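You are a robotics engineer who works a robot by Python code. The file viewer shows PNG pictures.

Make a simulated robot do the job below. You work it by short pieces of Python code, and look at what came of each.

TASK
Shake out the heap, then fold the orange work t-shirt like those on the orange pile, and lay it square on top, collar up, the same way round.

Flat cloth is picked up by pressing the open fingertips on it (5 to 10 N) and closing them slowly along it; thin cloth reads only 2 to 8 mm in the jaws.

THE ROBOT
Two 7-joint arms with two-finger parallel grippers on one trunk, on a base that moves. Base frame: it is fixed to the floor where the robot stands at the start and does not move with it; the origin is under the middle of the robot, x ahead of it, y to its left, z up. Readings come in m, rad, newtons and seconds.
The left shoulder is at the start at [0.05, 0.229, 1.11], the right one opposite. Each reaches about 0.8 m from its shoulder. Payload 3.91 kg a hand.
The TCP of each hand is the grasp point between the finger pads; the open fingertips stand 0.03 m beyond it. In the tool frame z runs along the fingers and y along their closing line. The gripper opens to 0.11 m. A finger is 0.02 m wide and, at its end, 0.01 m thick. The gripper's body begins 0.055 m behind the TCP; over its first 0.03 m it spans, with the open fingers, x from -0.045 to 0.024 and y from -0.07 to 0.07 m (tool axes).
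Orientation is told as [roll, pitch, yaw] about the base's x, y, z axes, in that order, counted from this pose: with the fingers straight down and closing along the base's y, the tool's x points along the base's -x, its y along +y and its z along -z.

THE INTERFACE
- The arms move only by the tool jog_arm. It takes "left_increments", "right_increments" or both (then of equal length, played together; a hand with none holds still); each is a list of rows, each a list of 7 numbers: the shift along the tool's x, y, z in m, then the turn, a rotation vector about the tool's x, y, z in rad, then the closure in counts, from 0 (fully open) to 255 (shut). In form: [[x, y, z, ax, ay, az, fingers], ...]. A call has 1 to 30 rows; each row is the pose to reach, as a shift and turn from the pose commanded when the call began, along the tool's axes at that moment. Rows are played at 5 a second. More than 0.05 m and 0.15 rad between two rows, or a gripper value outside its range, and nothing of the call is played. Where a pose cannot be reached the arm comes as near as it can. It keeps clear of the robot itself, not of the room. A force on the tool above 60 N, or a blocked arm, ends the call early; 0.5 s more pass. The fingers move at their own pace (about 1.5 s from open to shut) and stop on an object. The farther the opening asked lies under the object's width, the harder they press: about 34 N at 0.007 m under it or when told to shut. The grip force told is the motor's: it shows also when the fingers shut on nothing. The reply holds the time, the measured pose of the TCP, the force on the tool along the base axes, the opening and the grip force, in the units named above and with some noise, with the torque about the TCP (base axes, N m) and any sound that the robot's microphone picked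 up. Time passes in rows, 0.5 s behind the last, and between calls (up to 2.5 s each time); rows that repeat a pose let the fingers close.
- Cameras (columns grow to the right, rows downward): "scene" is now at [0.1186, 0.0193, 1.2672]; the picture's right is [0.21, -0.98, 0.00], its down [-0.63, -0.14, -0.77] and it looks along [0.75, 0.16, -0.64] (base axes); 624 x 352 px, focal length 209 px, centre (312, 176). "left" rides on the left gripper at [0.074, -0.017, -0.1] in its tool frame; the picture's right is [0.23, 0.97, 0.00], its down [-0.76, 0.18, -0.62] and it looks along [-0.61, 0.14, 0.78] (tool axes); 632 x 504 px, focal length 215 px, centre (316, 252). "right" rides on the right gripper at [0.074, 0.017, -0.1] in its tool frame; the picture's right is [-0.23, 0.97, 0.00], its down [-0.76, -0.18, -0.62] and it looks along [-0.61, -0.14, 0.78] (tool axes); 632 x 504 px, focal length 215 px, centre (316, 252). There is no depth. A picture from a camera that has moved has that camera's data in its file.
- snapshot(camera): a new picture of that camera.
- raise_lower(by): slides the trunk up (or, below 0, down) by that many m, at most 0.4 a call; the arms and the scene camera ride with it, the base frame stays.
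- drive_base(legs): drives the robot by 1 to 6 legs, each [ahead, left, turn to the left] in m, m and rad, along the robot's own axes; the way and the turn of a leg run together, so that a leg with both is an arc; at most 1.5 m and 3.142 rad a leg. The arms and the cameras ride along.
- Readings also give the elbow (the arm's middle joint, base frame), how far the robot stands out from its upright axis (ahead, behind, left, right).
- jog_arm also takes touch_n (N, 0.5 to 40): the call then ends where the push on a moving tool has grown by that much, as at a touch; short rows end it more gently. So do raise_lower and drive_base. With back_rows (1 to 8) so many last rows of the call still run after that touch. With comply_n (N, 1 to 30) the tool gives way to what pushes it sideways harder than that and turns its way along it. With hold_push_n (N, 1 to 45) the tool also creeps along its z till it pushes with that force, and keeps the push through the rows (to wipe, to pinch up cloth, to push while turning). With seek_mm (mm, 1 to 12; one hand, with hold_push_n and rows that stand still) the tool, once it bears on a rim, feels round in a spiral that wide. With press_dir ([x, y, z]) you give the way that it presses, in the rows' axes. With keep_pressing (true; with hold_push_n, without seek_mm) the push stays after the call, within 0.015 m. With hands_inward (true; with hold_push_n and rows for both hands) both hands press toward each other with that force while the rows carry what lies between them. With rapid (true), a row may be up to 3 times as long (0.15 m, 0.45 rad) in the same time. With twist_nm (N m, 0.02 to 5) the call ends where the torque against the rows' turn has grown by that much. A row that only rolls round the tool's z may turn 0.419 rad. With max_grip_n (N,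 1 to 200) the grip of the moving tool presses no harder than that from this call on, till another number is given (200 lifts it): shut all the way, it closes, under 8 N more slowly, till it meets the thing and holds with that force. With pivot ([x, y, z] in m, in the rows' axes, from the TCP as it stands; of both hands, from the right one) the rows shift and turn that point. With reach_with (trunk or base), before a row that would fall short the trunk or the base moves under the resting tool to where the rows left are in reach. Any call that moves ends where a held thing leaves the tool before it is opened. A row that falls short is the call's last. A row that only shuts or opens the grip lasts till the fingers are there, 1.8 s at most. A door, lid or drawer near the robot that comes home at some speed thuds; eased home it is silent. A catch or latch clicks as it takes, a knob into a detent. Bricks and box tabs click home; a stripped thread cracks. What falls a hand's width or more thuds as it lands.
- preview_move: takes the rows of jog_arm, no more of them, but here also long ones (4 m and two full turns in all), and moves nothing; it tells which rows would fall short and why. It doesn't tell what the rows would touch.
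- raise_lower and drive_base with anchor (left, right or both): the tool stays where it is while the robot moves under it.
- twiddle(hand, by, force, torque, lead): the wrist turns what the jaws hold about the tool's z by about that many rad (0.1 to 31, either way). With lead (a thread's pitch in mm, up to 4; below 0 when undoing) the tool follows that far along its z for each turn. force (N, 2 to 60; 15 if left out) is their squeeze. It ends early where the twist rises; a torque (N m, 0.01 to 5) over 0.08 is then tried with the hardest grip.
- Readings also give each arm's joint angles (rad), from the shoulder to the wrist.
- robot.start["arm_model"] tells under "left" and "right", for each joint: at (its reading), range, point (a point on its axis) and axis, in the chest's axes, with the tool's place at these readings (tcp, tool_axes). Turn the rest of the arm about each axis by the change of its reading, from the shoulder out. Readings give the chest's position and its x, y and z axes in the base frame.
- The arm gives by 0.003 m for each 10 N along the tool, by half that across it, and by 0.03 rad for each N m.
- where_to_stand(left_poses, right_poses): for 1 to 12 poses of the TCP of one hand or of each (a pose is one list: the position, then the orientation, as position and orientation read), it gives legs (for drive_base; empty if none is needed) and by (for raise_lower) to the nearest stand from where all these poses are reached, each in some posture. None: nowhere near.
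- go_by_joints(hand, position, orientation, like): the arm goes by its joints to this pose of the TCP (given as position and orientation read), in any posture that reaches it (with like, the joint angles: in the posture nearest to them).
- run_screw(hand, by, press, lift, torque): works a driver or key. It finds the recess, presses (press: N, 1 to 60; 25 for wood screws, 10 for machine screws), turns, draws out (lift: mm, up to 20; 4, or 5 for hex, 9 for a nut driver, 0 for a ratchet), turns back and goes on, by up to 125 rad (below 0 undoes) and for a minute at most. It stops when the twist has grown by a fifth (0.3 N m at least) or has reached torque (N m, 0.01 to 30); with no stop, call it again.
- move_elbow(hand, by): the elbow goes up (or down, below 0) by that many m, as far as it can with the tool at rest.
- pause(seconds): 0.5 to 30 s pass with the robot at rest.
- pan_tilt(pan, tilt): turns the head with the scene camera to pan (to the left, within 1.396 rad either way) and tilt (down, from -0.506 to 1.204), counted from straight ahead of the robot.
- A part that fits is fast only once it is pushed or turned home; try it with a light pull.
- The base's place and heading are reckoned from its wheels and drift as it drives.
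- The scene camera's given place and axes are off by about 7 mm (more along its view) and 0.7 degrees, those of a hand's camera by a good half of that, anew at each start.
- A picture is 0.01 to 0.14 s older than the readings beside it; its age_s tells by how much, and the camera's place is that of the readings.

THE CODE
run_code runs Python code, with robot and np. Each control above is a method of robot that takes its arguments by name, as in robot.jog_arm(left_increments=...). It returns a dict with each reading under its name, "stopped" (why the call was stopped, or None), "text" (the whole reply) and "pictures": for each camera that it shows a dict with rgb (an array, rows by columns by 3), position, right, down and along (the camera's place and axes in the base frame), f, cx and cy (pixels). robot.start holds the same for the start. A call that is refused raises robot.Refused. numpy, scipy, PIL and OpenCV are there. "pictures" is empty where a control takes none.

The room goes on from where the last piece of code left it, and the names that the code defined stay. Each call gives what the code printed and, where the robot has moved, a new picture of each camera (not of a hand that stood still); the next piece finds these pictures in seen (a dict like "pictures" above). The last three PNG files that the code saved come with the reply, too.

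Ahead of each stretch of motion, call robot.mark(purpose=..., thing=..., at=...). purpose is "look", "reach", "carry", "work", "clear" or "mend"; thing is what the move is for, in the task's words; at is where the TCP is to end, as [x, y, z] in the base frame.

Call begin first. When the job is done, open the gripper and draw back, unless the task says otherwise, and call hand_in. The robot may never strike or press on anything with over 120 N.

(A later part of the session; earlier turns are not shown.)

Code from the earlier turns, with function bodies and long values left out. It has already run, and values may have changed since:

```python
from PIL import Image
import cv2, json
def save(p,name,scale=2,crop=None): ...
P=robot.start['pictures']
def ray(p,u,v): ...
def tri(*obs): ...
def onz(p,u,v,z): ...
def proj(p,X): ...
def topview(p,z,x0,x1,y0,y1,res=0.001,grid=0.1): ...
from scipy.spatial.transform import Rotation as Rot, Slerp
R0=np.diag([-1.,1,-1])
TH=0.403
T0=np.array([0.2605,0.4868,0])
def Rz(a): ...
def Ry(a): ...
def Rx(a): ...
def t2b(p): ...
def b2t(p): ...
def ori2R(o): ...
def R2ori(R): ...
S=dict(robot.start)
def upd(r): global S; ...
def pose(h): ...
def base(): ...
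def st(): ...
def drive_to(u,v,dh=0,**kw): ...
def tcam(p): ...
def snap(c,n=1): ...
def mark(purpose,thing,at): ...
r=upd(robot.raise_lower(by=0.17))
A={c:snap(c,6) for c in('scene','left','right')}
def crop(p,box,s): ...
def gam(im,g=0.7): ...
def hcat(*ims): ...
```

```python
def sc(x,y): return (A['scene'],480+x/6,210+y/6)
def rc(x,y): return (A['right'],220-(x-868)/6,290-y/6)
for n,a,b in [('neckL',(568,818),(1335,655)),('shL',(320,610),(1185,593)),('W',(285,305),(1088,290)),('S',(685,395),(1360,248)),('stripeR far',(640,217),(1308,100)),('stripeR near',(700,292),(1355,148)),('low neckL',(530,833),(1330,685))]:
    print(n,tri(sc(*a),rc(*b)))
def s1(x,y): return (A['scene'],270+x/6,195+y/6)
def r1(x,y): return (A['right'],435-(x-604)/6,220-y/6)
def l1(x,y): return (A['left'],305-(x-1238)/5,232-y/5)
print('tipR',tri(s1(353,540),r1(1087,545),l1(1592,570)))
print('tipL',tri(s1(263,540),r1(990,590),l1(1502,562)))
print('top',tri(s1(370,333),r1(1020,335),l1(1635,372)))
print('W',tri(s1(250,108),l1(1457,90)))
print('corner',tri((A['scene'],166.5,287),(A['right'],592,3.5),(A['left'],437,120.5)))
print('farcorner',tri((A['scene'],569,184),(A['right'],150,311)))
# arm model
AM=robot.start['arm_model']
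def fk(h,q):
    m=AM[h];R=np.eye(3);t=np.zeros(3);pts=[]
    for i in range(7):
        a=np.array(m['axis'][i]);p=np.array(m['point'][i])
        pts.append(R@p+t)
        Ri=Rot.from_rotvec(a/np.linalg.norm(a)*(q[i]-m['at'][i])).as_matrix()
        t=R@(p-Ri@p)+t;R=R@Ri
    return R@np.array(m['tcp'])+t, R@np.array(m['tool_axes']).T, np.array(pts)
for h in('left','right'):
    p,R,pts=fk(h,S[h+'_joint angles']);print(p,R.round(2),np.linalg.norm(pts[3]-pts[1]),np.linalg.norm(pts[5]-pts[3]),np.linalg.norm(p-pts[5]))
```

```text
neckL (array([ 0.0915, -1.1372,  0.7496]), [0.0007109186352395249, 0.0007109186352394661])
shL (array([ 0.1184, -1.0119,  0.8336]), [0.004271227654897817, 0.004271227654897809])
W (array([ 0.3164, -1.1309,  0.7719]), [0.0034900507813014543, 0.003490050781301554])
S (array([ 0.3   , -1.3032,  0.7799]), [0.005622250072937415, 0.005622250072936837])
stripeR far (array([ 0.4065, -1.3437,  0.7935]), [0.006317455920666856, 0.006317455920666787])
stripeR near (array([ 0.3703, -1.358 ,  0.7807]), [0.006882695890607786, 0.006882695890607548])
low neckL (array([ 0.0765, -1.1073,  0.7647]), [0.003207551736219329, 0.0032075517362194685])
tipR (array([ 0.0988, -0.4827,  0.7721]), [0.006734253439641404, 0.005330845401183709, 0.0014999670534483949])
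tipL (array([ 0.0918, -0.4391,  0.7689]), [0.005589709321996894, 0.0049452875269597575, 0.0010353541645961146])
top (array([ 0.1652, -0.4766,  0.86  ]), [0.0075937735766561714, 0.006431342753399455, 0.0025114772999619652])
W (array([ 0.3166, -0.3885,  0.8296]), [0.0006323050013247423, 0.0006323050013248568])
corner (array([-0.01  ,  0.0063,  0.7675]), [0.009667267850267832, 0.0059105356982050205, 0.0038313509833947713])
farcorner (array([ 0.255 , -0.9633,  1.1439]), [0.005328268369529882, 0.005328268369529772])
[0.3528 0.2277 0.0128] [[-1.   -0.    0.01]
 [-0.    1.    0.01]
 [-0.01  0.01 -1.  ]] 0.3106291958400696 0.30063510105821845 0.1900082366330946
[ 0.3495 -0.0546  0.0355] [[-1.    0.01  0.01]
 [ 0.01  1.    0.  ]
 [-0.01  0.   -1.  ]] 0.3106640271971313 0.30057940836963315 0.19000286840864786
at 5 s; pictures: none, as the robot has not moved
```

```python
from scipy.optimize import least_squares
def ik(h,p,R,q0,w=0.01):
    lo,hi=np.array(AM[h]['range']).T
    q0=np.clip(q0,lo+0.03,hi-0.03)
    def f(q):
        pp,RR,_=fk(h,q)
        return np.concatenate([(pp-p)*5,Rot.from_matrix(RR@R.T).as_rotvec(),w*(q-q0)])
    s=least_squares(f,q0,bounds=(lo+0.02,hi-0.02))
    e=f(s.x)
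    return s.x,np.linalg.norm(e[:3])/5,np.linalg.norm(e[3:6])
qr=np.array(S['right_joint angles'])
pr,Rr,ptr=fk('right',qr)
import itertools
M=np.diag([1,-1,1.])
for sg in itertools.product([1,-1],repeat=4):
    q=qr.copy();q[2]*=sg[0];q[4]*=sg[1];q[5]*=sg[2];q[6]*=sg[3]
    p,R,pts=fk('left',q)
    if np.linalg.norm(p-M@pr)<0.03: print(sg,p,R.round(2))
print(fk('left',np.zeros(7)));print(fk('right',np.zeros(7)))
```

```text
(1, 1, 1, 1) [0.3493 0.0546 0.0355] [[-1.   -0.01  0.01]
 [-0.01  1.   -0.  ]
 [-0.01 -0.   -1.  ]]
(1, 1, 1, -1) [0.3493 0.0547 0.0355] [[ 0.94  0.35  0.01]
 [ 0.35 -0.94 -0.  ]
 [ 0.    0.   -1.  ]]
(array([ 0.05  ,  0.2291, -0.8   ]), array([[-1.    , -0.0001, -0.0001],
       [-0.0001,  1.    ,  0.0002],
       [ 0.0001,  0.0002, -1.    ]]), array([[ 0.05  ,  0.1646,  0.    ],
       [ 0.05  ,  0.229 ,  0.    ],
       [ 0.05  ,  0.229 , -0.093 ],
       [ 0.07  ,  0.229 , -0.31  ],
       [ 0.0501,  0.2291, -0.406 ],
       [ 0.05  ,  0.2292, -0.6099],
       [ 0.05  ,  0.2292, -0.665 ]]))
(array([ 0.0499, -0.2291, -0.7999]), array([[-1.    ,  0.0001, -0.0002],
       [ 0.0001,  1.    , -0.0002],
       [ 0.0002, -0.0002, -1.    ]]), array([[ 0.05  , -0.1646,  0.    ],
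       [ 0.05  , -0.229 ,  0.    ],
       [ 0.0499, -0.229 , -0.093 ],
       [ 0.07  , -0.229 , -0.31  ],
       [ 0.05  , -0.2291, -0.406 ],
       [ 0.05  , -0.2291, -0.6099],
       [ 0.0499, -0.2291, -0.6649]]))
at 5 s; pictures: none, as the robot has not moved
```

```python
from scipy.interpolate import PchipInterpolator, CubicSpline
def tool(yaw=0,tilt=0,spin=0,roll=0):
    # fingers down, leaning by tilt toward heading yaw; spin about the fingers
    return Rz(yaw)@Ry(-tilt)@Rx(roll)@Rz(spin)@R0
def cnt(w): return float(np.clip(255*(1-w/0.11),0,255))
G={'left':0.,'right':0.}
CMD={}
def cur(h):
    return pose(h)
def _path(h,wps,N=400,smooth=True):
    p0,Rc=cur(h);ps=[p0];Rs=[Rc];gs=[G[h]]
    for w in wps:
        ps.append(np.array(w[0],float) if w[0] is not None else ps[-1]);Rs.append(w[1] if len(w)>1 and w[1] is not None else Rs[-1]);gs.append(w[2] if len(w)>2 and w[2] is not None else gs[-1])
    return np.array(ps),Rs,np.array(gs)
def plan(left=None,right=None,step=0.04,astep=0.12,ease=True,hold=0,n=None,lin=False):
    W={h:_path(h,w) for h,w in(('left',left),('right',right)) if w}
    K=len(next(iter(W.values()))[0])
    seg=np.zeros(K-1)
    for h,(ps,Rs,gs) in W.items():
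        assert len(ps)==K
        for i in range(K-1):
            seg[i]=max(seg[i],np.linalg.norm(ps[i+1]-ps[i])/step,Rot.from_matrix(Rs[i].T@Rs[i+1]).magnitude()/astep,0.05)
    s=np.concatenate([[0],np.cumsum(seg)])
    sd=np.linspace(0,s[-1],600);F={}
    for h,(ps,Rs,gs) in W.items():
        if lin or K==2: f=lambda t,ps=ps:np.stack([np.interp(t,s,ps[:,k]) for k in range(3)],-1)
        else: f=PchipInterpolator(s,ps)
        F[h]=(f,Slerp(s,Rot.from_matrix(np.array(Rs))),gs)
    d=np.zeros(599)
    for h,(f,sl,gs) in F.items():
        pp=f(sd);rr=sl(np.clip(sd,0,s[-1]))
        d=np.maximum(d,np.maximum(np.linalg.norm(np.diff(pp,axis=0),axis=1)/step,(rr[:-1].inv()*rr[1:]).magnitude()/astep))
    L=np.concatenate([[0],np.cumsum(d+1e-9)])
    if n is None: n=int(np.ceil(L[-1]+(1.5 if ease else 0)))
    v=np.ones(n)
    if ease and n>=4: v[0]=v[-1]=0.45;v[1]=v[-2]=0.8
    t=np.interp(np.cumsum(v)/v.sum()*L[-1],L,sd);t=np.clip(t,0,s[-1])
    out={}
    for h,(f,sl,gs) in F.items():
        out[h]=[(f(x),sl(x).as_matrix(),float(np.interp(x,s,gs))) for x in t]
        out[h]+= [out[h][-1]]*hold
    return out
def rows(h,poses,ref=None):
    p0,Rc=ref if ref is not None else cur(h)
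    return [[*map(float,Rc.T@(p-p0)),*map(float,Rot.from_matrix(Rc.T@R).as_rotvec()),float(g)] for p,R,g in poses]
def play(pl,preview=False,**kw):
    n=len(next(iter(pl.values())));r=None
    if preview:
        k=max(1,int(np.ceil(n/30)))
        r=robot.preview_move(**{h+'_increments':rows(h,ps[::-1][::k][::-1]) for h,ps in pl.items()});print(n,'rows:',r['text']);return r
    for i in range(0,n,30):
        r=upd(robot.jog_arm(**{h+'_increments':rows(h,ps[i:i+30]) for h,ps in pl.items()},**kw))
        for h,ps in pl.items(): G[h]=ps[i:i+30][-1][2]
        if r['stopped']: print('STOPPED',r['stopped']);break
    extra=[l for l in r['text'].split('\n') if not any(l.startswith(k) for k in ('time','left_','right_','trunk','robot x','stands','chest','head'))]
    if extra: print(extra)
    return r
mark('reach','stitched end of the t-shirt in the heap',[0.11,-0.478,0.90])
pl=plan(right=[([0.085,-0.49,0.90],tool(0.35,0.0),cnt(0.06))])
play(pl,preview=True)
r=play(pl);st()
B=snap('right',4);Image.fromarray(gam(crop(B,(150,60,500,340),4)[::-1,::-1])).save('a.png')
```

```text
13 rows: every row is in reach
["right joints allow a turn about the tool's z of: [5.061, -1.047]"]
t 7.9 stopped None base [-0.3014 -0.5131 -0.002 ] chest z 1.2795 out [0.43, 0.3, 0.53, 0.3]
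left [ 0.0528 -0.2886  1.2927] z [ 0.01  0.01 -1.  ] y [-0.    1.    0.01] F [ 0.   0.  -0.1] open 0.11 g 0.1 
    q [-0.473, 2.272, 0.949, 2.0, 2.258, -1.595, 0.92] elb [-0.14 -0.06  1.46]
right [ 0.085  -0.49    0.9003] z [ 0. -0. -1.] y [-0.34  0.94 -0.  ] F [ 0.1 -0.3  0.7] open 0.0594 g 0.1 
    q [1.48, 0.065, -2.087, 1.56, -1.672, 1.052, -1.939] elb [ 0.06 -0.75  1.24]
at 8 s; pictures: scene, right, a.png
```

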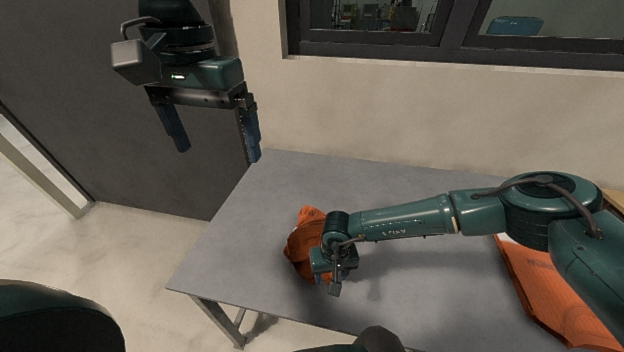

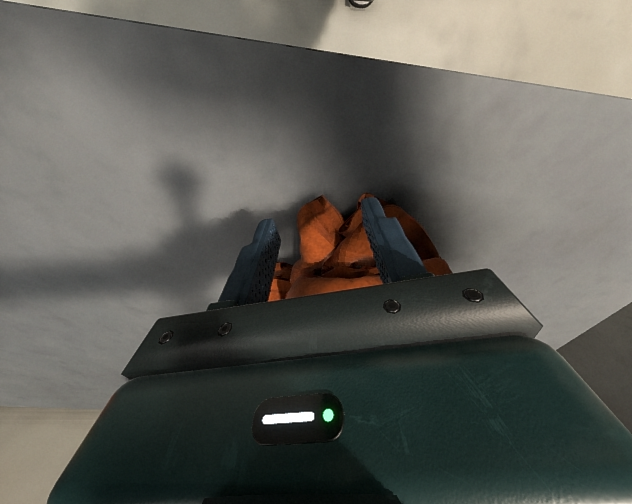

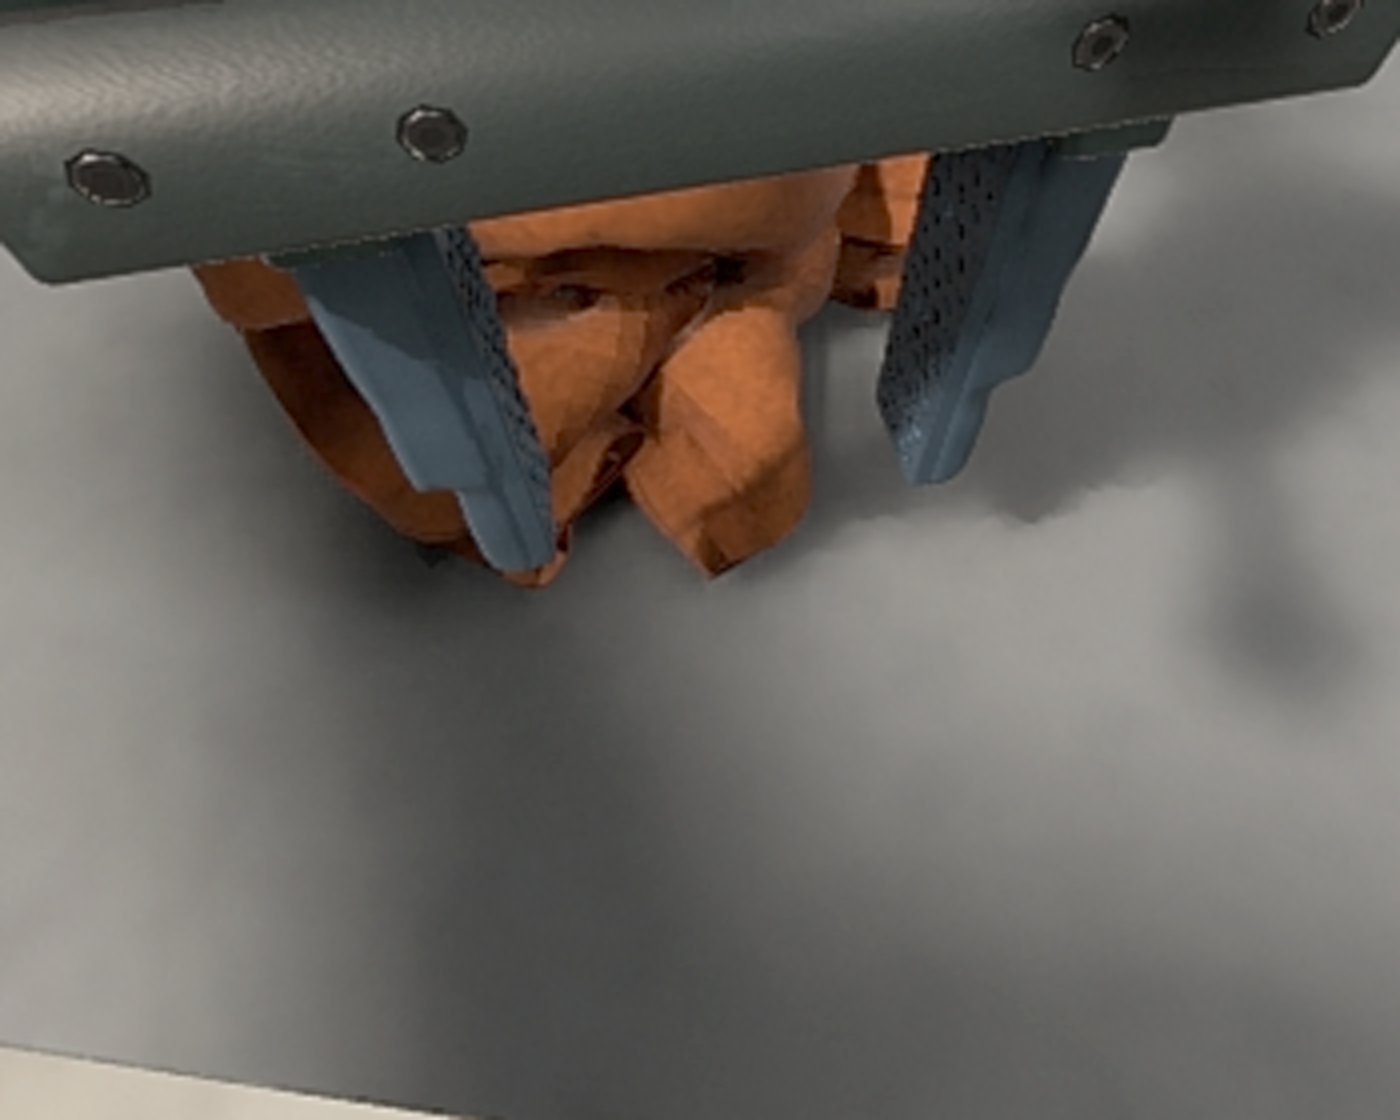

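```python
def rb(x,y): return (B,500-x/4,340-y/4)
print(tri(rb(710,578),r1(1087,545)))
print(tri(rb(710,578),l1(1592,570)))
Image.fromarray(gam(topview(B,0.78,0.03,0.25,-0.6,-0.35,0.00025,0.02),0.6)).save('a.png')
print(onz(*rb(710,578),0.77), [onz(B,u,v,0.765) for u,v in[(0,28),(320,50),(631,99)]])
```

```text
(array([ 0.0914, -0.4827,  0.8134]), [0.0004981347070302897, 0.0004981347070303513])
(array([ 0.0991, -0.4792,  0.7873]), [0.0038549274226407177, 0.0038549274226407034])
[ 0.1102 -0.4798  0.77  ] [array([ 0.0069, -0.7443,  0.765 ]), array([-0.0097, -0.4982,  0.765 ]), array([-0.0105, -0.2188,  0.765 ])]
at 8 s; pictures: a.png
```

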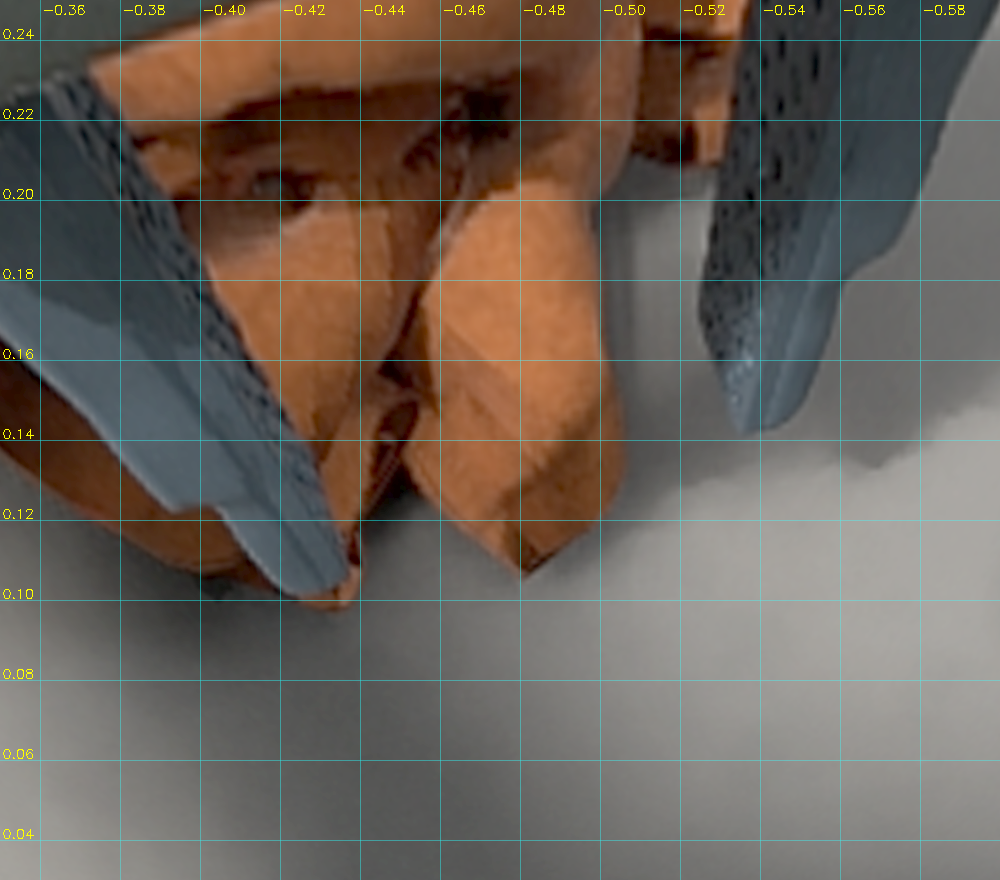

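```python
mark('reach','stitched end of the t-shirt in the heap',[0.125,-0.482,0.795])
Rg=tool(0.1,0.0)
r=play(plan(right=[([0.115,-0.483,0.86],Rg,cnt(0.05)),([0.125,-0.482,0.815],Rg,cnt(0.05))],step=0.03))
r=play(plan(right=[([0.125,-0.482,0.775],Rg,cnt(0.05))],step=0.005,ease=False),touch_n=4);st()
```

```text
["right joints allow a turn about the tool's z of: [5.061, -1.047]"]
STOPPED stopped in row 2 (right hand): the force on the tool changed by as much as was asked; the commanded pose now lies on the row's line, as far along as the tool got
["right joints allow a turn about the tool's z of: [5.061, -1.047]", "stopped in row 2 (right hand): the force on the tool changed by as much as was asked; the commanded pose now lies on the row's line, as far along as the tool got"]
t 10.7 stopped stopped in row 2 (right hand): the force on the tool changed by as much as was asked; the commanded pose now lies on the row's line, as far along as the tool got base [-0.3013 -0.513  -0.002 ] chest z 1.2789 out [0.47, 0.3, 0.53, 0.3]
left [ 0.0511 -0.2888  1.2932] z [ 0.01  0.01 -1.  ] y [-0.    1.    0.01] F [-0.4  0.1 -0.1] open 0.11 g 0.1 
    q [-0.473, 2.272, 0.949, 2.0, 2.258, -1.595, 0.92] elb [-0.14 -0.06  1.46]
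right [ 0.1302 -0.4748  0.8382] z [ 0.01  0.09 -1.  ] y [-0.11  0.99  0.08] F [ 0.9 -0.8  7.6] open 0.0504 g 0.1 
    q [1.3, 0.014, -2.07, 1.229, -1.665, 0.93, -1.944] elb [ 0.05 -0.73  1.19]
at 11 s; pictures: scene, right
```

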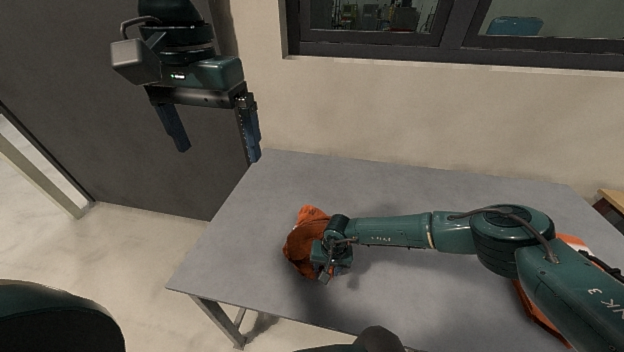

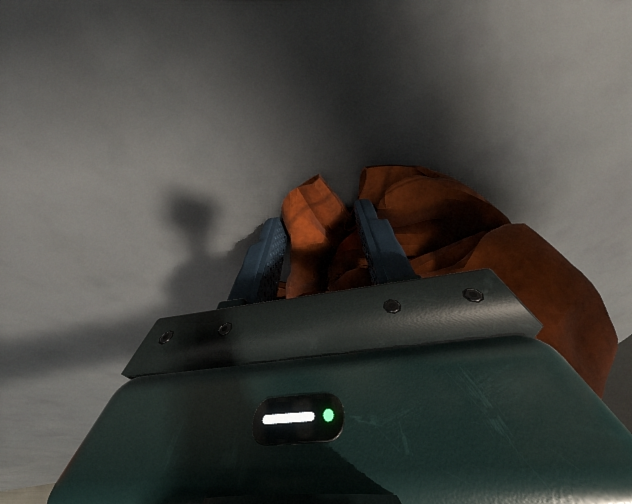

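```python
print(r['text'])
C=snap('right',4);Image.fromarray(gam(crop(C,(180,120,460,320),5)[::-1,::-1],0.55)).save('a.png')
print(tri(rb(710,578),(C,319,175)))
print(C['position'],B['position'])
P0={k:tcam(v) for k,v in P.items()}
print(tri((P0['scene'],135.5,272),(A['scene'],166.5,287)),tri((P0['left'],472.5,107),(A['left'],437,120.5)),tri((P0['scene'],203,122),(A['scene'],265,149)))
```

```text
time: 10.7
left_position: [0.4208, 0.2412, 1.2932]
left_orientation: [0.007, -0.009, 0.403]
left_ft_force: [-0.4, -0.1, -0.1]
left_moment: [0.0, -0.02, 0.01]
left_opening: 0.11
left_grip_force: 0.1
left_joint angles: [-0.473, 2.272, 0.949, 2.0, 2.258, -1.595, 0.92]
left_elbow: [0.153, 0.3751, 1.463]
right_position: [0.5665, 0.1011, 0.8382]
right_orientation: [0.084, -0.017, 0.512]
right_ft_force: [1.1, -0.4, 7.6]
right_moment: [0.32, 0.04, -0.05]
right_opening: 0.0504
right_grip_force: 0.1
right_joint angles: [1.3, 0.014, -2.07, 1.229, -1.665, 0.93, -1.944]
right_elbow: [0.5909, -0.168, 1.1869]
right joints allow a turn about the tool's z of: [5.061, -1.047]
trunk travel left (down, up): [-0.5, 0.003]
robot x, y, heading: [0.1845, -0.1033, 0.401]
stands out: [0.47, 0.3, 0.53, 0.3]
chest position: [0.1862, -0.1067, 1.2789]
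chest axes: [[0.9196, 0.3929, 0.0016], [-0.3929, 0.9196, 0.0002], [-0.0014, -0.0008, 1.0]]
head pan, tilt: [0.213, 0.698]
stopped in row 2 (right hand): the force on the tool changed by as much as was asked; the commanded pose now lies on the row's line, as far along as the tool got
(array([ 0.1464, -0.4664,  0.6821]), [0.006705918537824626, 0.006705918537824678])
[ 0.0544 -0.4738  0.9389] [ 0.0095 -0.4982  1.0011]
(array([-0.0166, -0.021 ,  0.7909]), [0.0014080235233956682, 0.0014080235233957827]) (array([-0.0093, -0.0018,  0.7857]), [0.0030911273410053302, 0.0030911273410051403]) (array([ 0.72  , -0.0339,  0.8128]), [0.0032581282145502893, 0.0032581282145500877])
at 11 s; pictures: a.png
```

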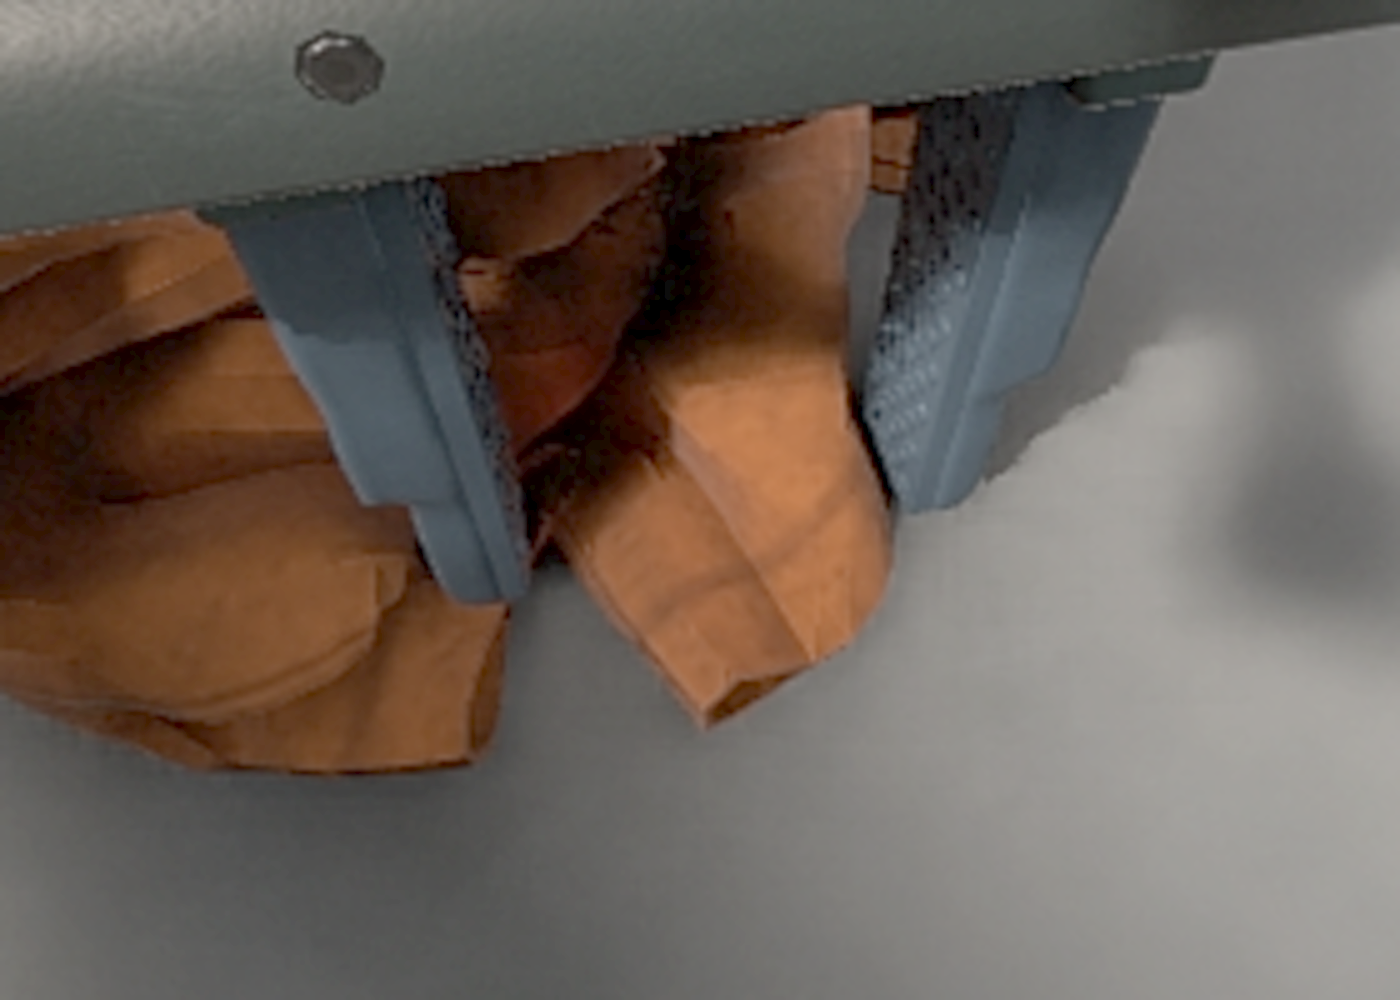

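```python
play(plan(right=[([0.125,-0.482,0.795],Rg,cnt(0.05))],step=0.005,ease=False),preview=True)
print(tri(rb(710,578),(C,460-707/5,320-727/5)))
print(tri(rb(808,500),(C,460-890/5,320-570/5)))
A2={c:snap(c,4) for c in('scene','left')}
Image.fromarray(gam(hcat(crop(A2['scene'],(270,195,380,305),7),crop(A2['left'],(160,50,305,232),5)[::-1,::-1]))).save('b.png')
```

```text
9 rows: every row is in reach
(array([ 0.1441, -0.4669,  0.6874]), [0.006586571249508698, 0.0065865712495087984])
(array([ 0.152 , -0.505 ,  0.7401]), [0.00312490962001795, 0.0031249096200178716])
at 11 s; pictures: scene, b.png
```

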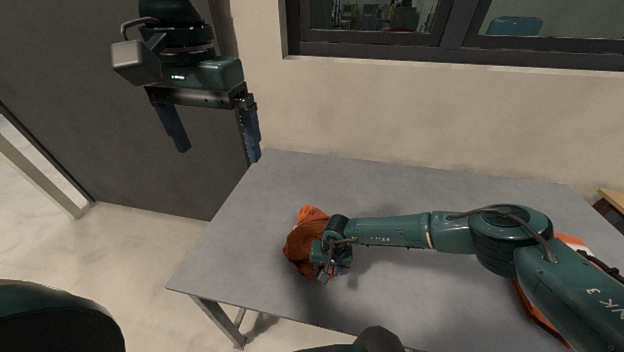

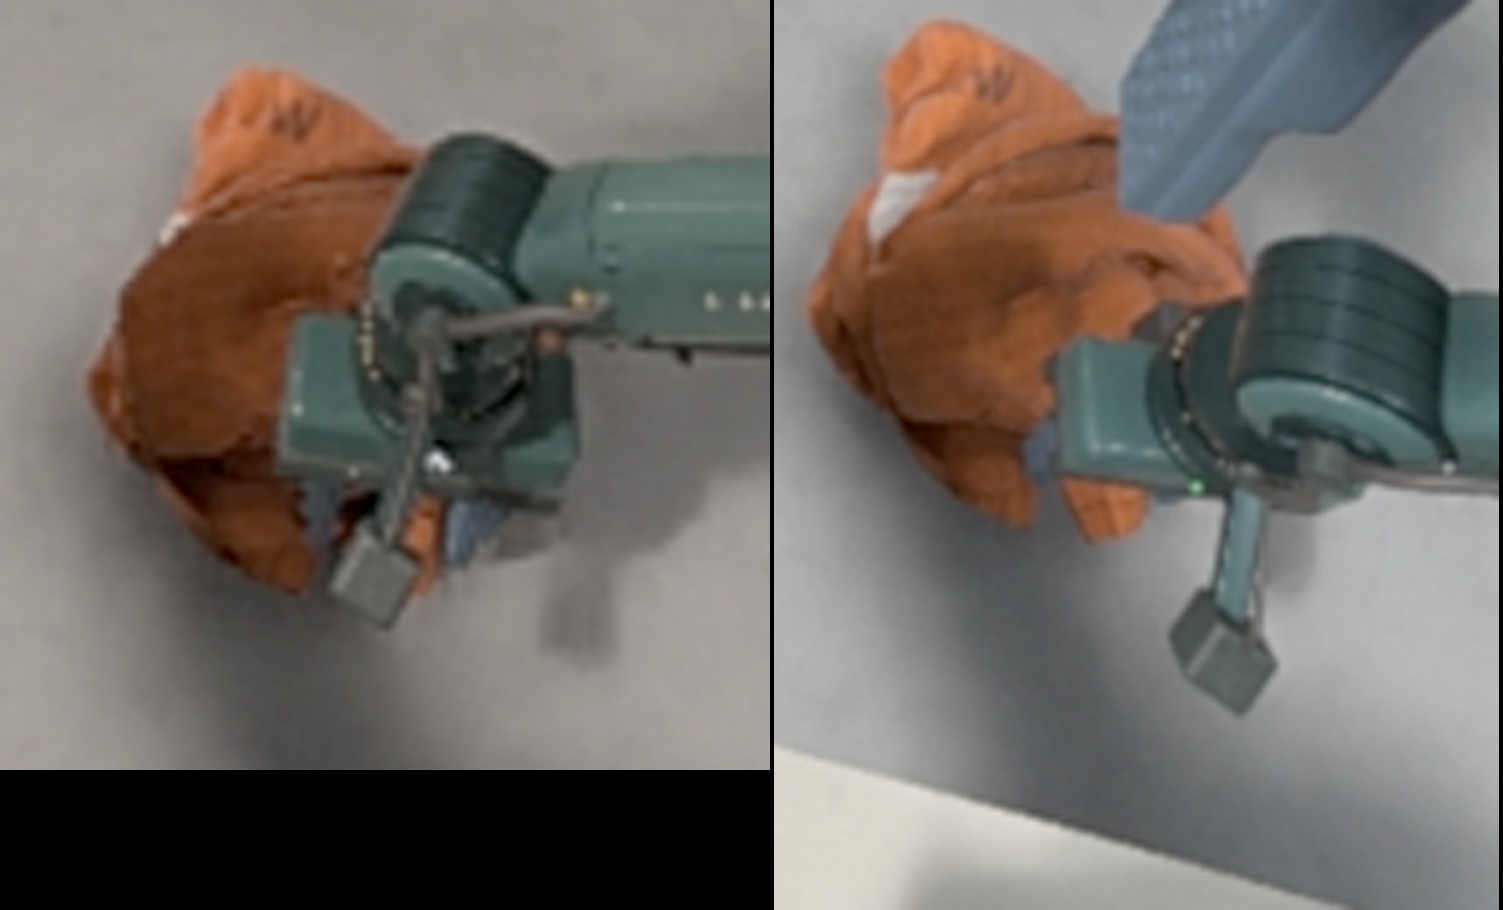

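```python
from scipy.ndimage import map_coordinates, gaussian_filter
def edge(p,a,b,n=40,w=14):
    im=gaussian_filter(p['rgb'].astype(float).mean(2),0.7);a=np.array(a,float);b=np.array(b,float)
    d=(b-a)/np.linalg.norm(b-a);nn=np.array([-d[1],d[0]]);out=[]
    for t in np.linspace(0,1,n):
        c=a+(b-a)*t;s=np.arange(-w,w,0.1);pts=c+s[:,None]*nn
        v=map_coordinates(im,[pts[:,1]-0.5,pts[:,0]-0.5],order=3,mode='nearest');g=np.abs(np.gradient(v));out.append(pts[g.argmax()])
    out=np.array(out);c=out.mean(0);u,s_,vt=np.linalg.svd(out-c);return out,(out-c)@vt[1]
o,res=edge(B,(5,10),(625,98),20,25);print(o.round(1).tolist(),res.round(1))
o,res=edge(A['right'],(10,183),(585,6),20,8);print(res.round(1))
o,res=edge(A['left'],(30,4),(430,118),20,8);print(res.round(1))
o,res=edge(A['scene'],(270,150),(565,184),20,5);print(res.round(1))
o,res=edge(P0['scene'],(145,271),(615,190),20,5);print(res.round(1))
Image.fromarray(hcat(crop(A['scene'],(150,270,190,310),12),crop(A['left'],(417,100,457,140),12),crop(A['right'],(572,0,612,40),12))).save('a.png')
Image.fromarray(hcat(crop(A['scene'],(245,130,285,170),12),crop(A['left'],(335,265,375,305),12),crop(A['right'],(0,165,40,205),12))).save('b.png')
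```

```text
[[6.3, 1.1], [38.9, 6.0], [71.4, 11.0], [104.0, 16.1], [136.6, 21.2], [169.1, 26.2], [201.7, 31.6], [234.2, 36.7], [266.8, 41.8], [299.4, 46.9], [331.9, 52.1], [364.5, 57.1], [397.1, 62.1], [429.6, 67.1], [462.2, 72.1], [494.8, 77.2], [527.4, 82.3], [559.9, 87.4], [592.5, 92.7], [625.0, 97.8]] [ 0.1 -0.  -0.1 -0.1 -0.1 -0.2  0.1  0.1  0.1  0.2  0.2  0.1  0.1 -0.
 -0.2 -0.1 -0.1 -0.1  0.1  0.1]
[-0.2 -0.1 -0.1 -0.3  0.8  0.7 -0.2 -0.1  0.1 -0.1 -0.3 -0.4 -0.1  0.
  0.   0.2 -0.  -0.1  0.1  0.1]
[-0.  -0.  -0.  -0.   0.2  0.3  0.1  0.   0.  -0.1 -0.4 -0.3 -0.2 -0.1
  0.  -0.1  0.2  0.1  0.1  0.1]
[-1.2 -0.8 -0.7 -0.5 -0.3 -0.4  6.1 -0.1 -0.3  0.2  0.4  0.8 -0.3 -3.4
  1.3  1.3 -3.2  1.4 -2.4  2.1]
[ 1.2 -2.4  1.2  1.3  1.4  1.3 -1.7  1.7 -1.8 -1.7 -2.  -1.2 -1.5  2.
  1.8 -1.3  2.1 -0.8 -1.3  2. ]
at 11 s; pictures: a.png, b.png
```

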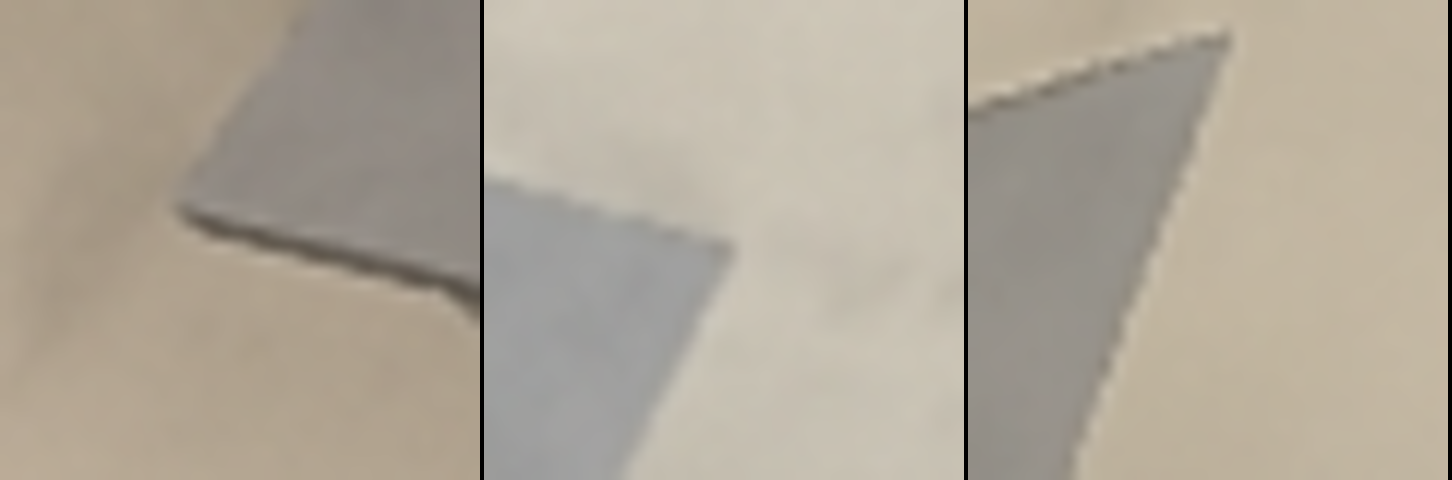

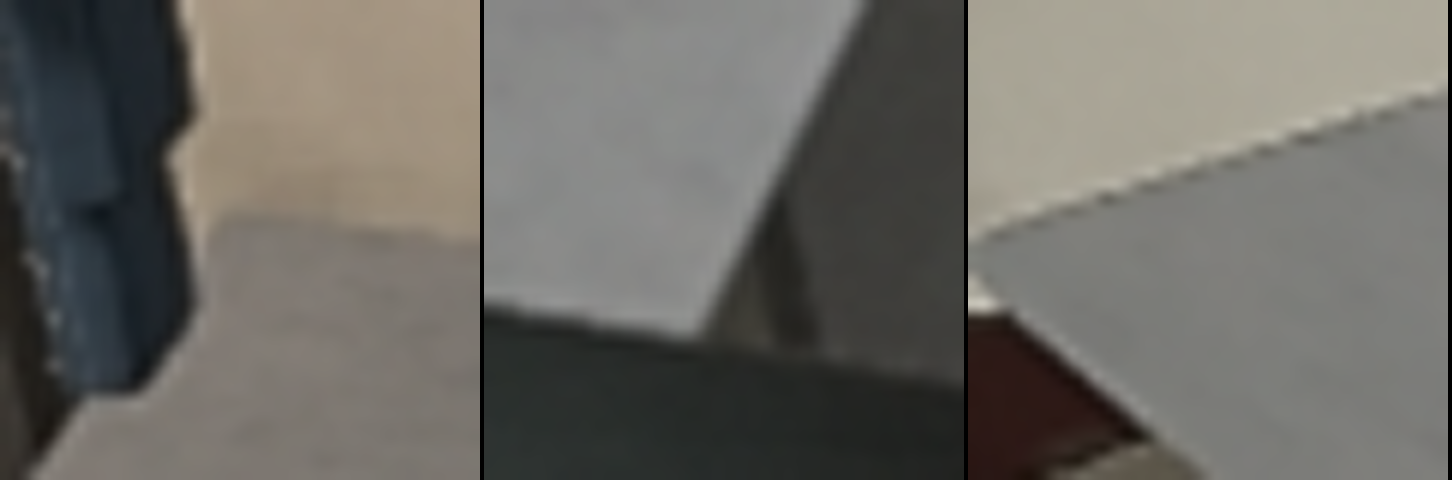

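```python
def corr(p,x):
    Mx=np.array([p['right'],p['down'],p['along']]).T
    M2=Mx@Rot.from_rotvec(x[:3]).as_matrix()
    q=dict(p);q['right'],q['down'],q['along']=M2.T;q['position']=p['position']+Mx@x[3:6];return q
def moved(p,d):
    q=dict(p);R=Rz(d[2]);q['position']=R@p['position']+np.array([d[0],d[1],0])
    for k in('right','down','along'): q[k]=R@p[k]
    return q
OBS=[]
def addl(p,cam,grp,name,a,b,w=4):
    o,res=edge(p,a,b,8,w);print(cam,name,res.round(1))
    for x,e in zip(o,res):
        if abs(e)<0.8: OBS.append((p,cam,grp,name,x))
addl(A['right'],'right',0,'near',(10,183),(585,6));addl(A['left'],'left',0,'near',(30,4),(430,118));addl(B,'right',0,'near',(6,1.5),(625,98))
addl(A['right'],'right',0,'left',(591,10),(503,255));addl(A['left'],'left',0,'left',(435,126),(356,286))
addl(A['right'],'right',0,'right',(8,194),(145,311));addl(A['left'],'left',0,'far',(5,267),(105,279))
addl(A['scene'],'scene',0,'left',(168,283),(248,168));addl(A['scene'],'scene',0,'far',(270,149),(355,159));addl(A['scene'],'scene',0,'far',(380,162),(455,171));addl(A['scene'],'scene',0,'far',(485,174),(560,183));addl(A['scene'],'scene',0,'right',(573,188),(620,233))
addl(P0['left'],'left',1,'left',(471,112),(441,290));addl(P0['left'],'left',1,'near',(110,179),(465,109));addl(P0['right'],'right',1,'near',(260,244),(590,15))
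addl(P0['scene'],'scene',1,'left',(139,267),(200,128));addl(P0['scene'],'scene',1,'far',(265,118),(360,111))
PT=[(A['scene'],'scene',0,'NL',(164.7,287.3)),(P0['scene'],'scene',1,'NL',(135,273)),(P0['scene'],'scene',1,'NR',(624,189.5))]
TIP=[]
for h,sgn,xy in[('left',1,(552,452)),('left',-1,(767,483)),('right',1,(1092,500)),('right',-1,(1398,538))]:
    p=b2t(robot.start[h+'_position']);R=Rz(TH).T@ori2R(robot.start[h+'_orientation'])
    TIP.append((P0['scene'],p+R@np.array([0,sgn*0.06,0.029]),np.array(xy)/3))
ci={'scene':6,'left':12,'right':18}
def resid(x):
    z,u0,v0,th,L,D=x[:6];out=[]
    def tp(a,b): return np.array([u0,v0,z])+Rz(th)@np.array([a,b,0])
    Cn={'NL':tp(0,0),'NR':tp(0,-L),'FL':tp(D,0),'FR':tp(D,-L)}
    E={'near':('NL','NR'),'left':('NL','FL'),'right':('NR','FR'),'far':('FL','FR')}
    cache={}
    def cam(p,c,g):
        if id(p) not in cache:
            q=corr(p,x[ci[c]:ci[c]+6]);cache[id(p)]=moved(q,x[24:27]) if g else q
        return cache[id(p)]
    for p,c,g,name,uv in OBS:
        q=cam(p,c,g);o,d=ray(q,*uv);n=np.cross(Cn[E[name][0]]-o,Cn[E[name][1]]-o);out.append(n@d/np.linalg.norm(n)*q['f']/1.0)
    for p,c,g,name,uv in PT: out+=list((proj(cam(p,c,g),Cn[name])-uv)/0.7)
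    for p,X,uv in TIP: out+=list((proj(corr(p,x[6:12]),X)-uv)/3)
    out+=list(x[6:9]/0.009)+list(x[9:12]/0.006)
    for k in(12,18): out+=list(x[k:k+3]/0.006)+list(x[k+3:k+6]/0.004)
    out+=list(x[24:27]/np.array([0.008,0.008,0.008]))
    return np.array(out)
x0=np.zeros(27);x0[:6]=[0.78,0,0,0,1.5,0.8]
s=least_squares(resid,x0);cov=np.linalg.inv(s.jac.T@s.jac)
print(s.x[:6],np.sqrt(np.diag(cov))[:6]);print(s.x[6:24].reshape(3,6),s.x[24:]);print(s.cost,len(s.fun),s.fun[-35:].round(1))
```

```text
right near [ 0.1 -0.2 -0.  -0.1 -0.4  1.2 -0.2 -0.4]
left near [-0.  -0.   0.3  0.1 -0.3 -0.1  0.1  0.1]
right near [-0.1 -0.1  0.1  0.3 -0.   0.  -0.  -0.1]
right left [ 0.1 -0.  -0.  -0.2  0.   0.   0.1 -0. ]
left left [-0.3 -0.3  1.1 -0.3  0.  -0.1 -0.1 -0. ]
right right [-0.  -0.1  0.1  0.1 -0.   0.  -0.  -0. ]
left far [-0.3 -1.9  1.3  1.9  1.6 -1.5 -1.5  0.6]
scene left [ 0.2 -0.1 -0.1 -0.2  0.   0.1  0.   0.1]
scene far [ 0.2 -0.2  0.1 -0.2  0.  -0.1 -0.   0.2]
scene far [-0.6 -0.2  2.  -0.3 -0.7 -0.5 -0.2  0.5]
scene far [ 0.5 -0.4 -0.6 -0.2 -1.6  2.6  2.1 -2.5]
scene right [ 0.1 -0.6  0.2  0.2  0.2  0.  -0.1 -0.2]
left left [-0.3 -1.6 -1.6  1.5  3.2  2.8 -1.6 -2.5]
left near [ 0.2  0.  -0.5 -0.5  0.9  0.6 -1.1  0.4]
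right near [-1.9 -1.5  1.9  2.8  0.2  0.9 -0.8 -1.6]
scene left [ 0.8 -1.4  0.2  0.2  0.2  0.1 -0.1 -0.1]
scene far [-0.1 -0.2 -0.2  0.8  0.  -0.3  0.1 -0.1]
[ 0.7887 -0.012  -0.0018  0.0098  1.5329  0.7985] [0.0065 0.0029 0.0053 0.0041 0.0168 0.0079]
[[-0.0012  0.0051 -0.0066 -0.009  -0.0121 -0.0067]
 [ 0.0041 -0.004  -0.0013 -0.001   0.0015  0.0015]
 [-0.0019  0.0012 -0.0038  0.0029 -0.001   0.0021]] [-0.002   0.0036  0.0015]
17.313969777607603 140 [-0.6 -1.7 -0.7  1.2  0.6 -1.2  0.1  0.  -0.5 -0.   0.4 -0.8 -0.5 -0.5
 -0.1  0.6 -0.7 -1.5 -2.  -1.1  0.7 -0.7 -0.2 -0.2  0.4  0.4 -0.3  0.2
 -0.6  0.7 -0.3  0.5 -0.2  0.5  0.2]
at 11 s; pictures: none, as the robot has not moved
```

```python
CAL={'scene':s.x[6:12].copy(),'left':s.x[12:18].copy(),'right':s.x[18:24].copy()}
ZT=0.789
_snap=snap
def snap(c,n=1): return corr(_snap(c,n),CAL[c])
Bc=corr(B,CAL['right']);Cc=corr(C,CAL['right'])
Image.fromarray(gam(hcat(topview(Bc,0.795,0.05,0.22,-0.56,-0.38,0.00025,0.02),topview(Cc,0.795,0.05,0.22,-0.56,-0.38,0.00025,0.02)),0.6)).save('a.png')
LOG=[]
def upd(r):
    for k,v in r.items():
        if k!='pictures': S[k]=v
    LOG.append({k:v for k,v in r.items() if k!='pictures'})
    return r
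```

```text
at 11 s; pictures: a.png
```

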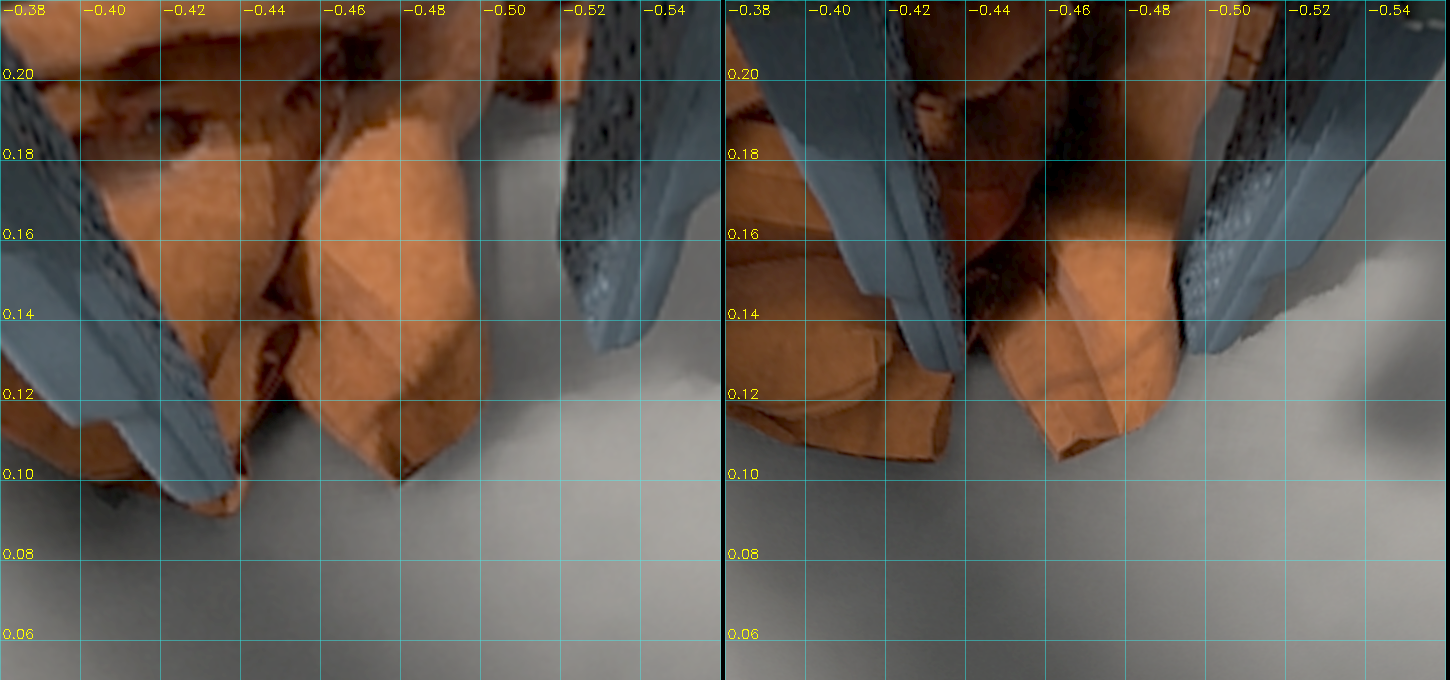

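```python
mark('mend','stitched end of the t-shirt in the heap',[0.115,-0.476,0.82])
Rg=tool(0.0,0.2)
r=play(plan(right=[([0.12,-0.476,0.858],tool(0.05,0.1),cnt(0.05)),([0.110,-0.476,0.85],Rg,cnt(0.05))],step=0.015,astep=0.08));st()
```

```text
["right joints allow a turn about the tool's z of: [5.061, -1.571]"]
t 12.7 stopped None base [-0.3014 -0.5131 -0.002 ] chest z 1.2797 out [0.44, 0.3, 0.53, 0.3]
left [ 0.0527 -0.2887  1.2925] z [ 0.01  0.01 -1.  ] y [-0.    1.    0.01] F [-0.1  0.1 -0.1] open 0.11 g 0.0 
    q [-0.475, 2.272, 0.949, 2.002, 2.257, -1.593, 0.92] elb [-0.14 -0.06  1.46]
right [ 0.1084 -0.4766  0.8465] z [ 0.19 -0.01 -0.98] y [-0.    1.   -0.01] F [ 0.3 -0.1  0.2] open 0.0504 g 0.0 
    q [1.374, -0.037, -2.178, 1.428, -1.946, 0.981, -1.44] elb [ 0.05 -0.72  1.21]
at 13 s; pictures: scene, right
```

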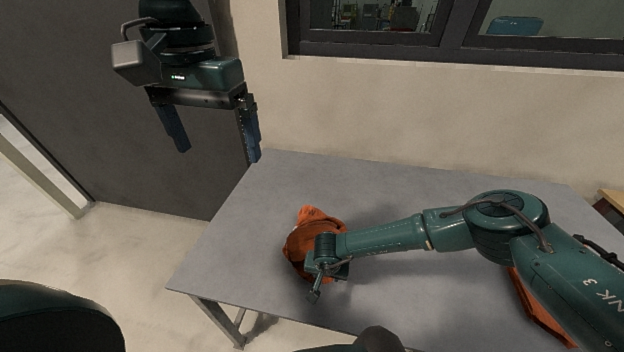

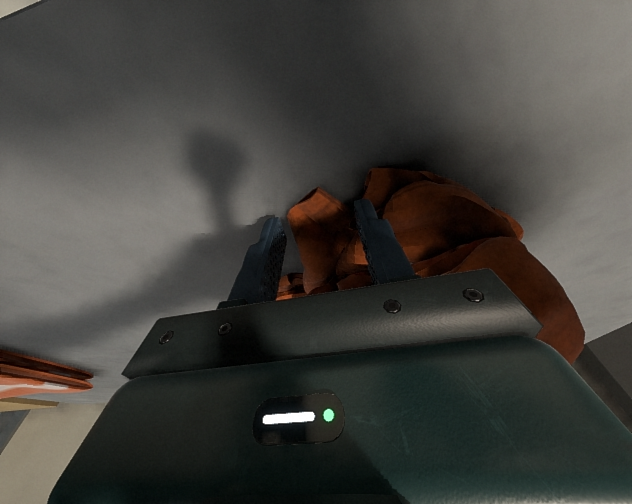

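```python
mark('reach','stitched end of the t-shirt in the heap',[0.112,-0.475,0.82])
r=play(plan(right=[([0.112,-0.475,0.80],Rg,cnt(0.05))],step=0.004,ease=False),touch_n=4);st();print(S['right_moment'])
```

```text
STOPPED stopped in row 4 (right hand): the force on the tool changed by as much as was asked; the commanded pose now lies on the row's line, as far along as the tool got
["right joints allow a turn about the tool's z of: [5.061, -1.571]", "stopped in row 4 (right hand): the force on the tool changed by as much as was asked; the commanded pose now lies on the row's line, as far along as the tool got"]
t 14.0 stopped stopped in row 4 (right hand): the force on the tool changed by as much as was asked; the commanded pose now lies on the row's line, as far along as the tool got base [-0.3014 -0.5131 -0.002 ] chest z 1.2796 out [0.44, 0.3, 0.53, 0.3]
left [ 0.0523 -0.2886  1.2923] z [ 0.01  0.01 -1.  ] y [-0.    1.    0.01] F [-0.   0.2  0.1] open 0.11 g 0.2 
    q [-0.475, 2.272, 0.948, 2.002, 2.257, -1.593, 0.92] elb [-0.14 -0.06  1.46]
right [ 0.109  -0.4765  0.8395] z [ 0.2  -0.01 -0.98] y [-0.    1.   -0.01] F [ 0.2 -0.3  2.8] open 0.0504 g 0.1 
    q [1.358, -0.04, -2.185, 1.408, -1.955, 0.969, -1.445] elb [ 0.05 -0.72  1.2 ]
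[0.09, 0.07, 0.01]
at 14 s; pictures: scene, right
```

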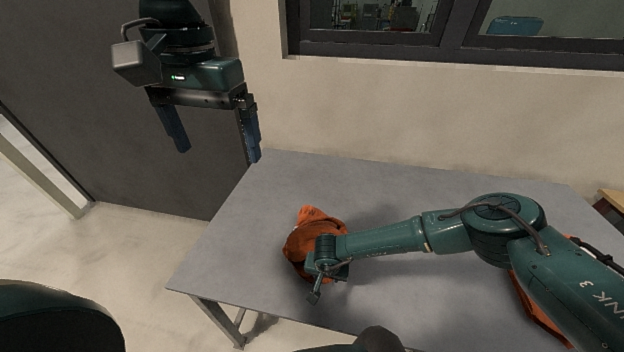

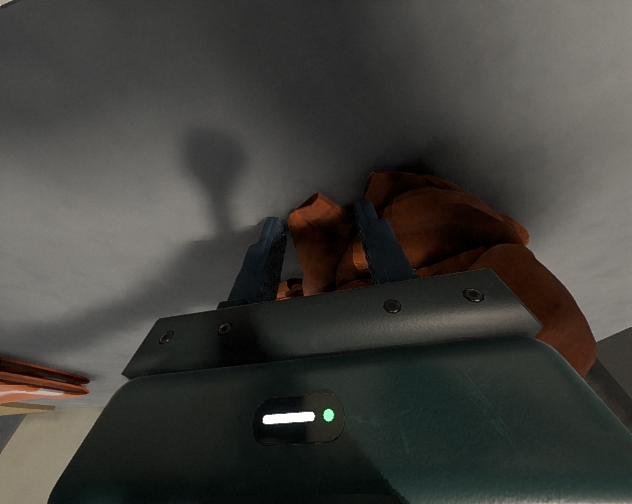

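```python
D=snap('right',6);Image.fromarray(gam(crop(D,(200,150,420,310),7)[::-1,::-1],0.5)).save('a.png')
Image.fromarray(gam(crop(D,(0,330,140,430),8)[::-1,::-1],0.7)).save('b.png')
# table height from the near edge seen low down, against the view from above
o,res=edge(D,(1,5),(18,0.5),4,4);print(o)
for z in(0.77,0.79,0.80,0.81):
    print(z,onz(Bc,6.3,1.1,z),onz(Bc,625,97.8,z),onz(corr(A['right'],CAL['right']),0,185.3,z),onz(corr(A['right'],CAL['right']),594,3,z),onz(corr(A['left'],CAL['left']),437.9,120.2,z))
```

```text
[[ 1.1791  5.6767]
 [ 6.5643  3.1133]
 [12.0774  1.0333]
 [18.3838  1.9501]]
0.77 [-0.0068 -0.7194  0.77  ] [-0.0104 -0.2312  0.77  ] [ 0.0043 -1.5509  0.77  ] [-0.0104  0.0142  0.77  ] [-0.0105  0.0069  0.77  ]
0.79 [-0.0054 -0.6998  0.79  ] [-0.0086 -0.2543  0.79  ] [ 0.0034 -1.5198  0.79  ] [-0.0108 -0.0033  0.79  ] [-0.0108 -0.0032  0.79  ]
0.8 [-0.0047 -0.69    0.8   ] [-0.0077 -0.2658  0.8   ] [ 0.003  -1.5042  0.8   ] [-0.011  -0.0121  0.8   ] [-0.011  -0.0083  0.8   ]
0.81 [-0.0039 -0.6802  0.81  ] [-0.0069 -0.2774  0.81  ] [ 0.0026 -1.4886  0.81  ] [-0.0112 -0.0209  0.81  ] [-0.0111 -0.0133  0.81  ]
at 14 s; pictures: a.png, b.png
```

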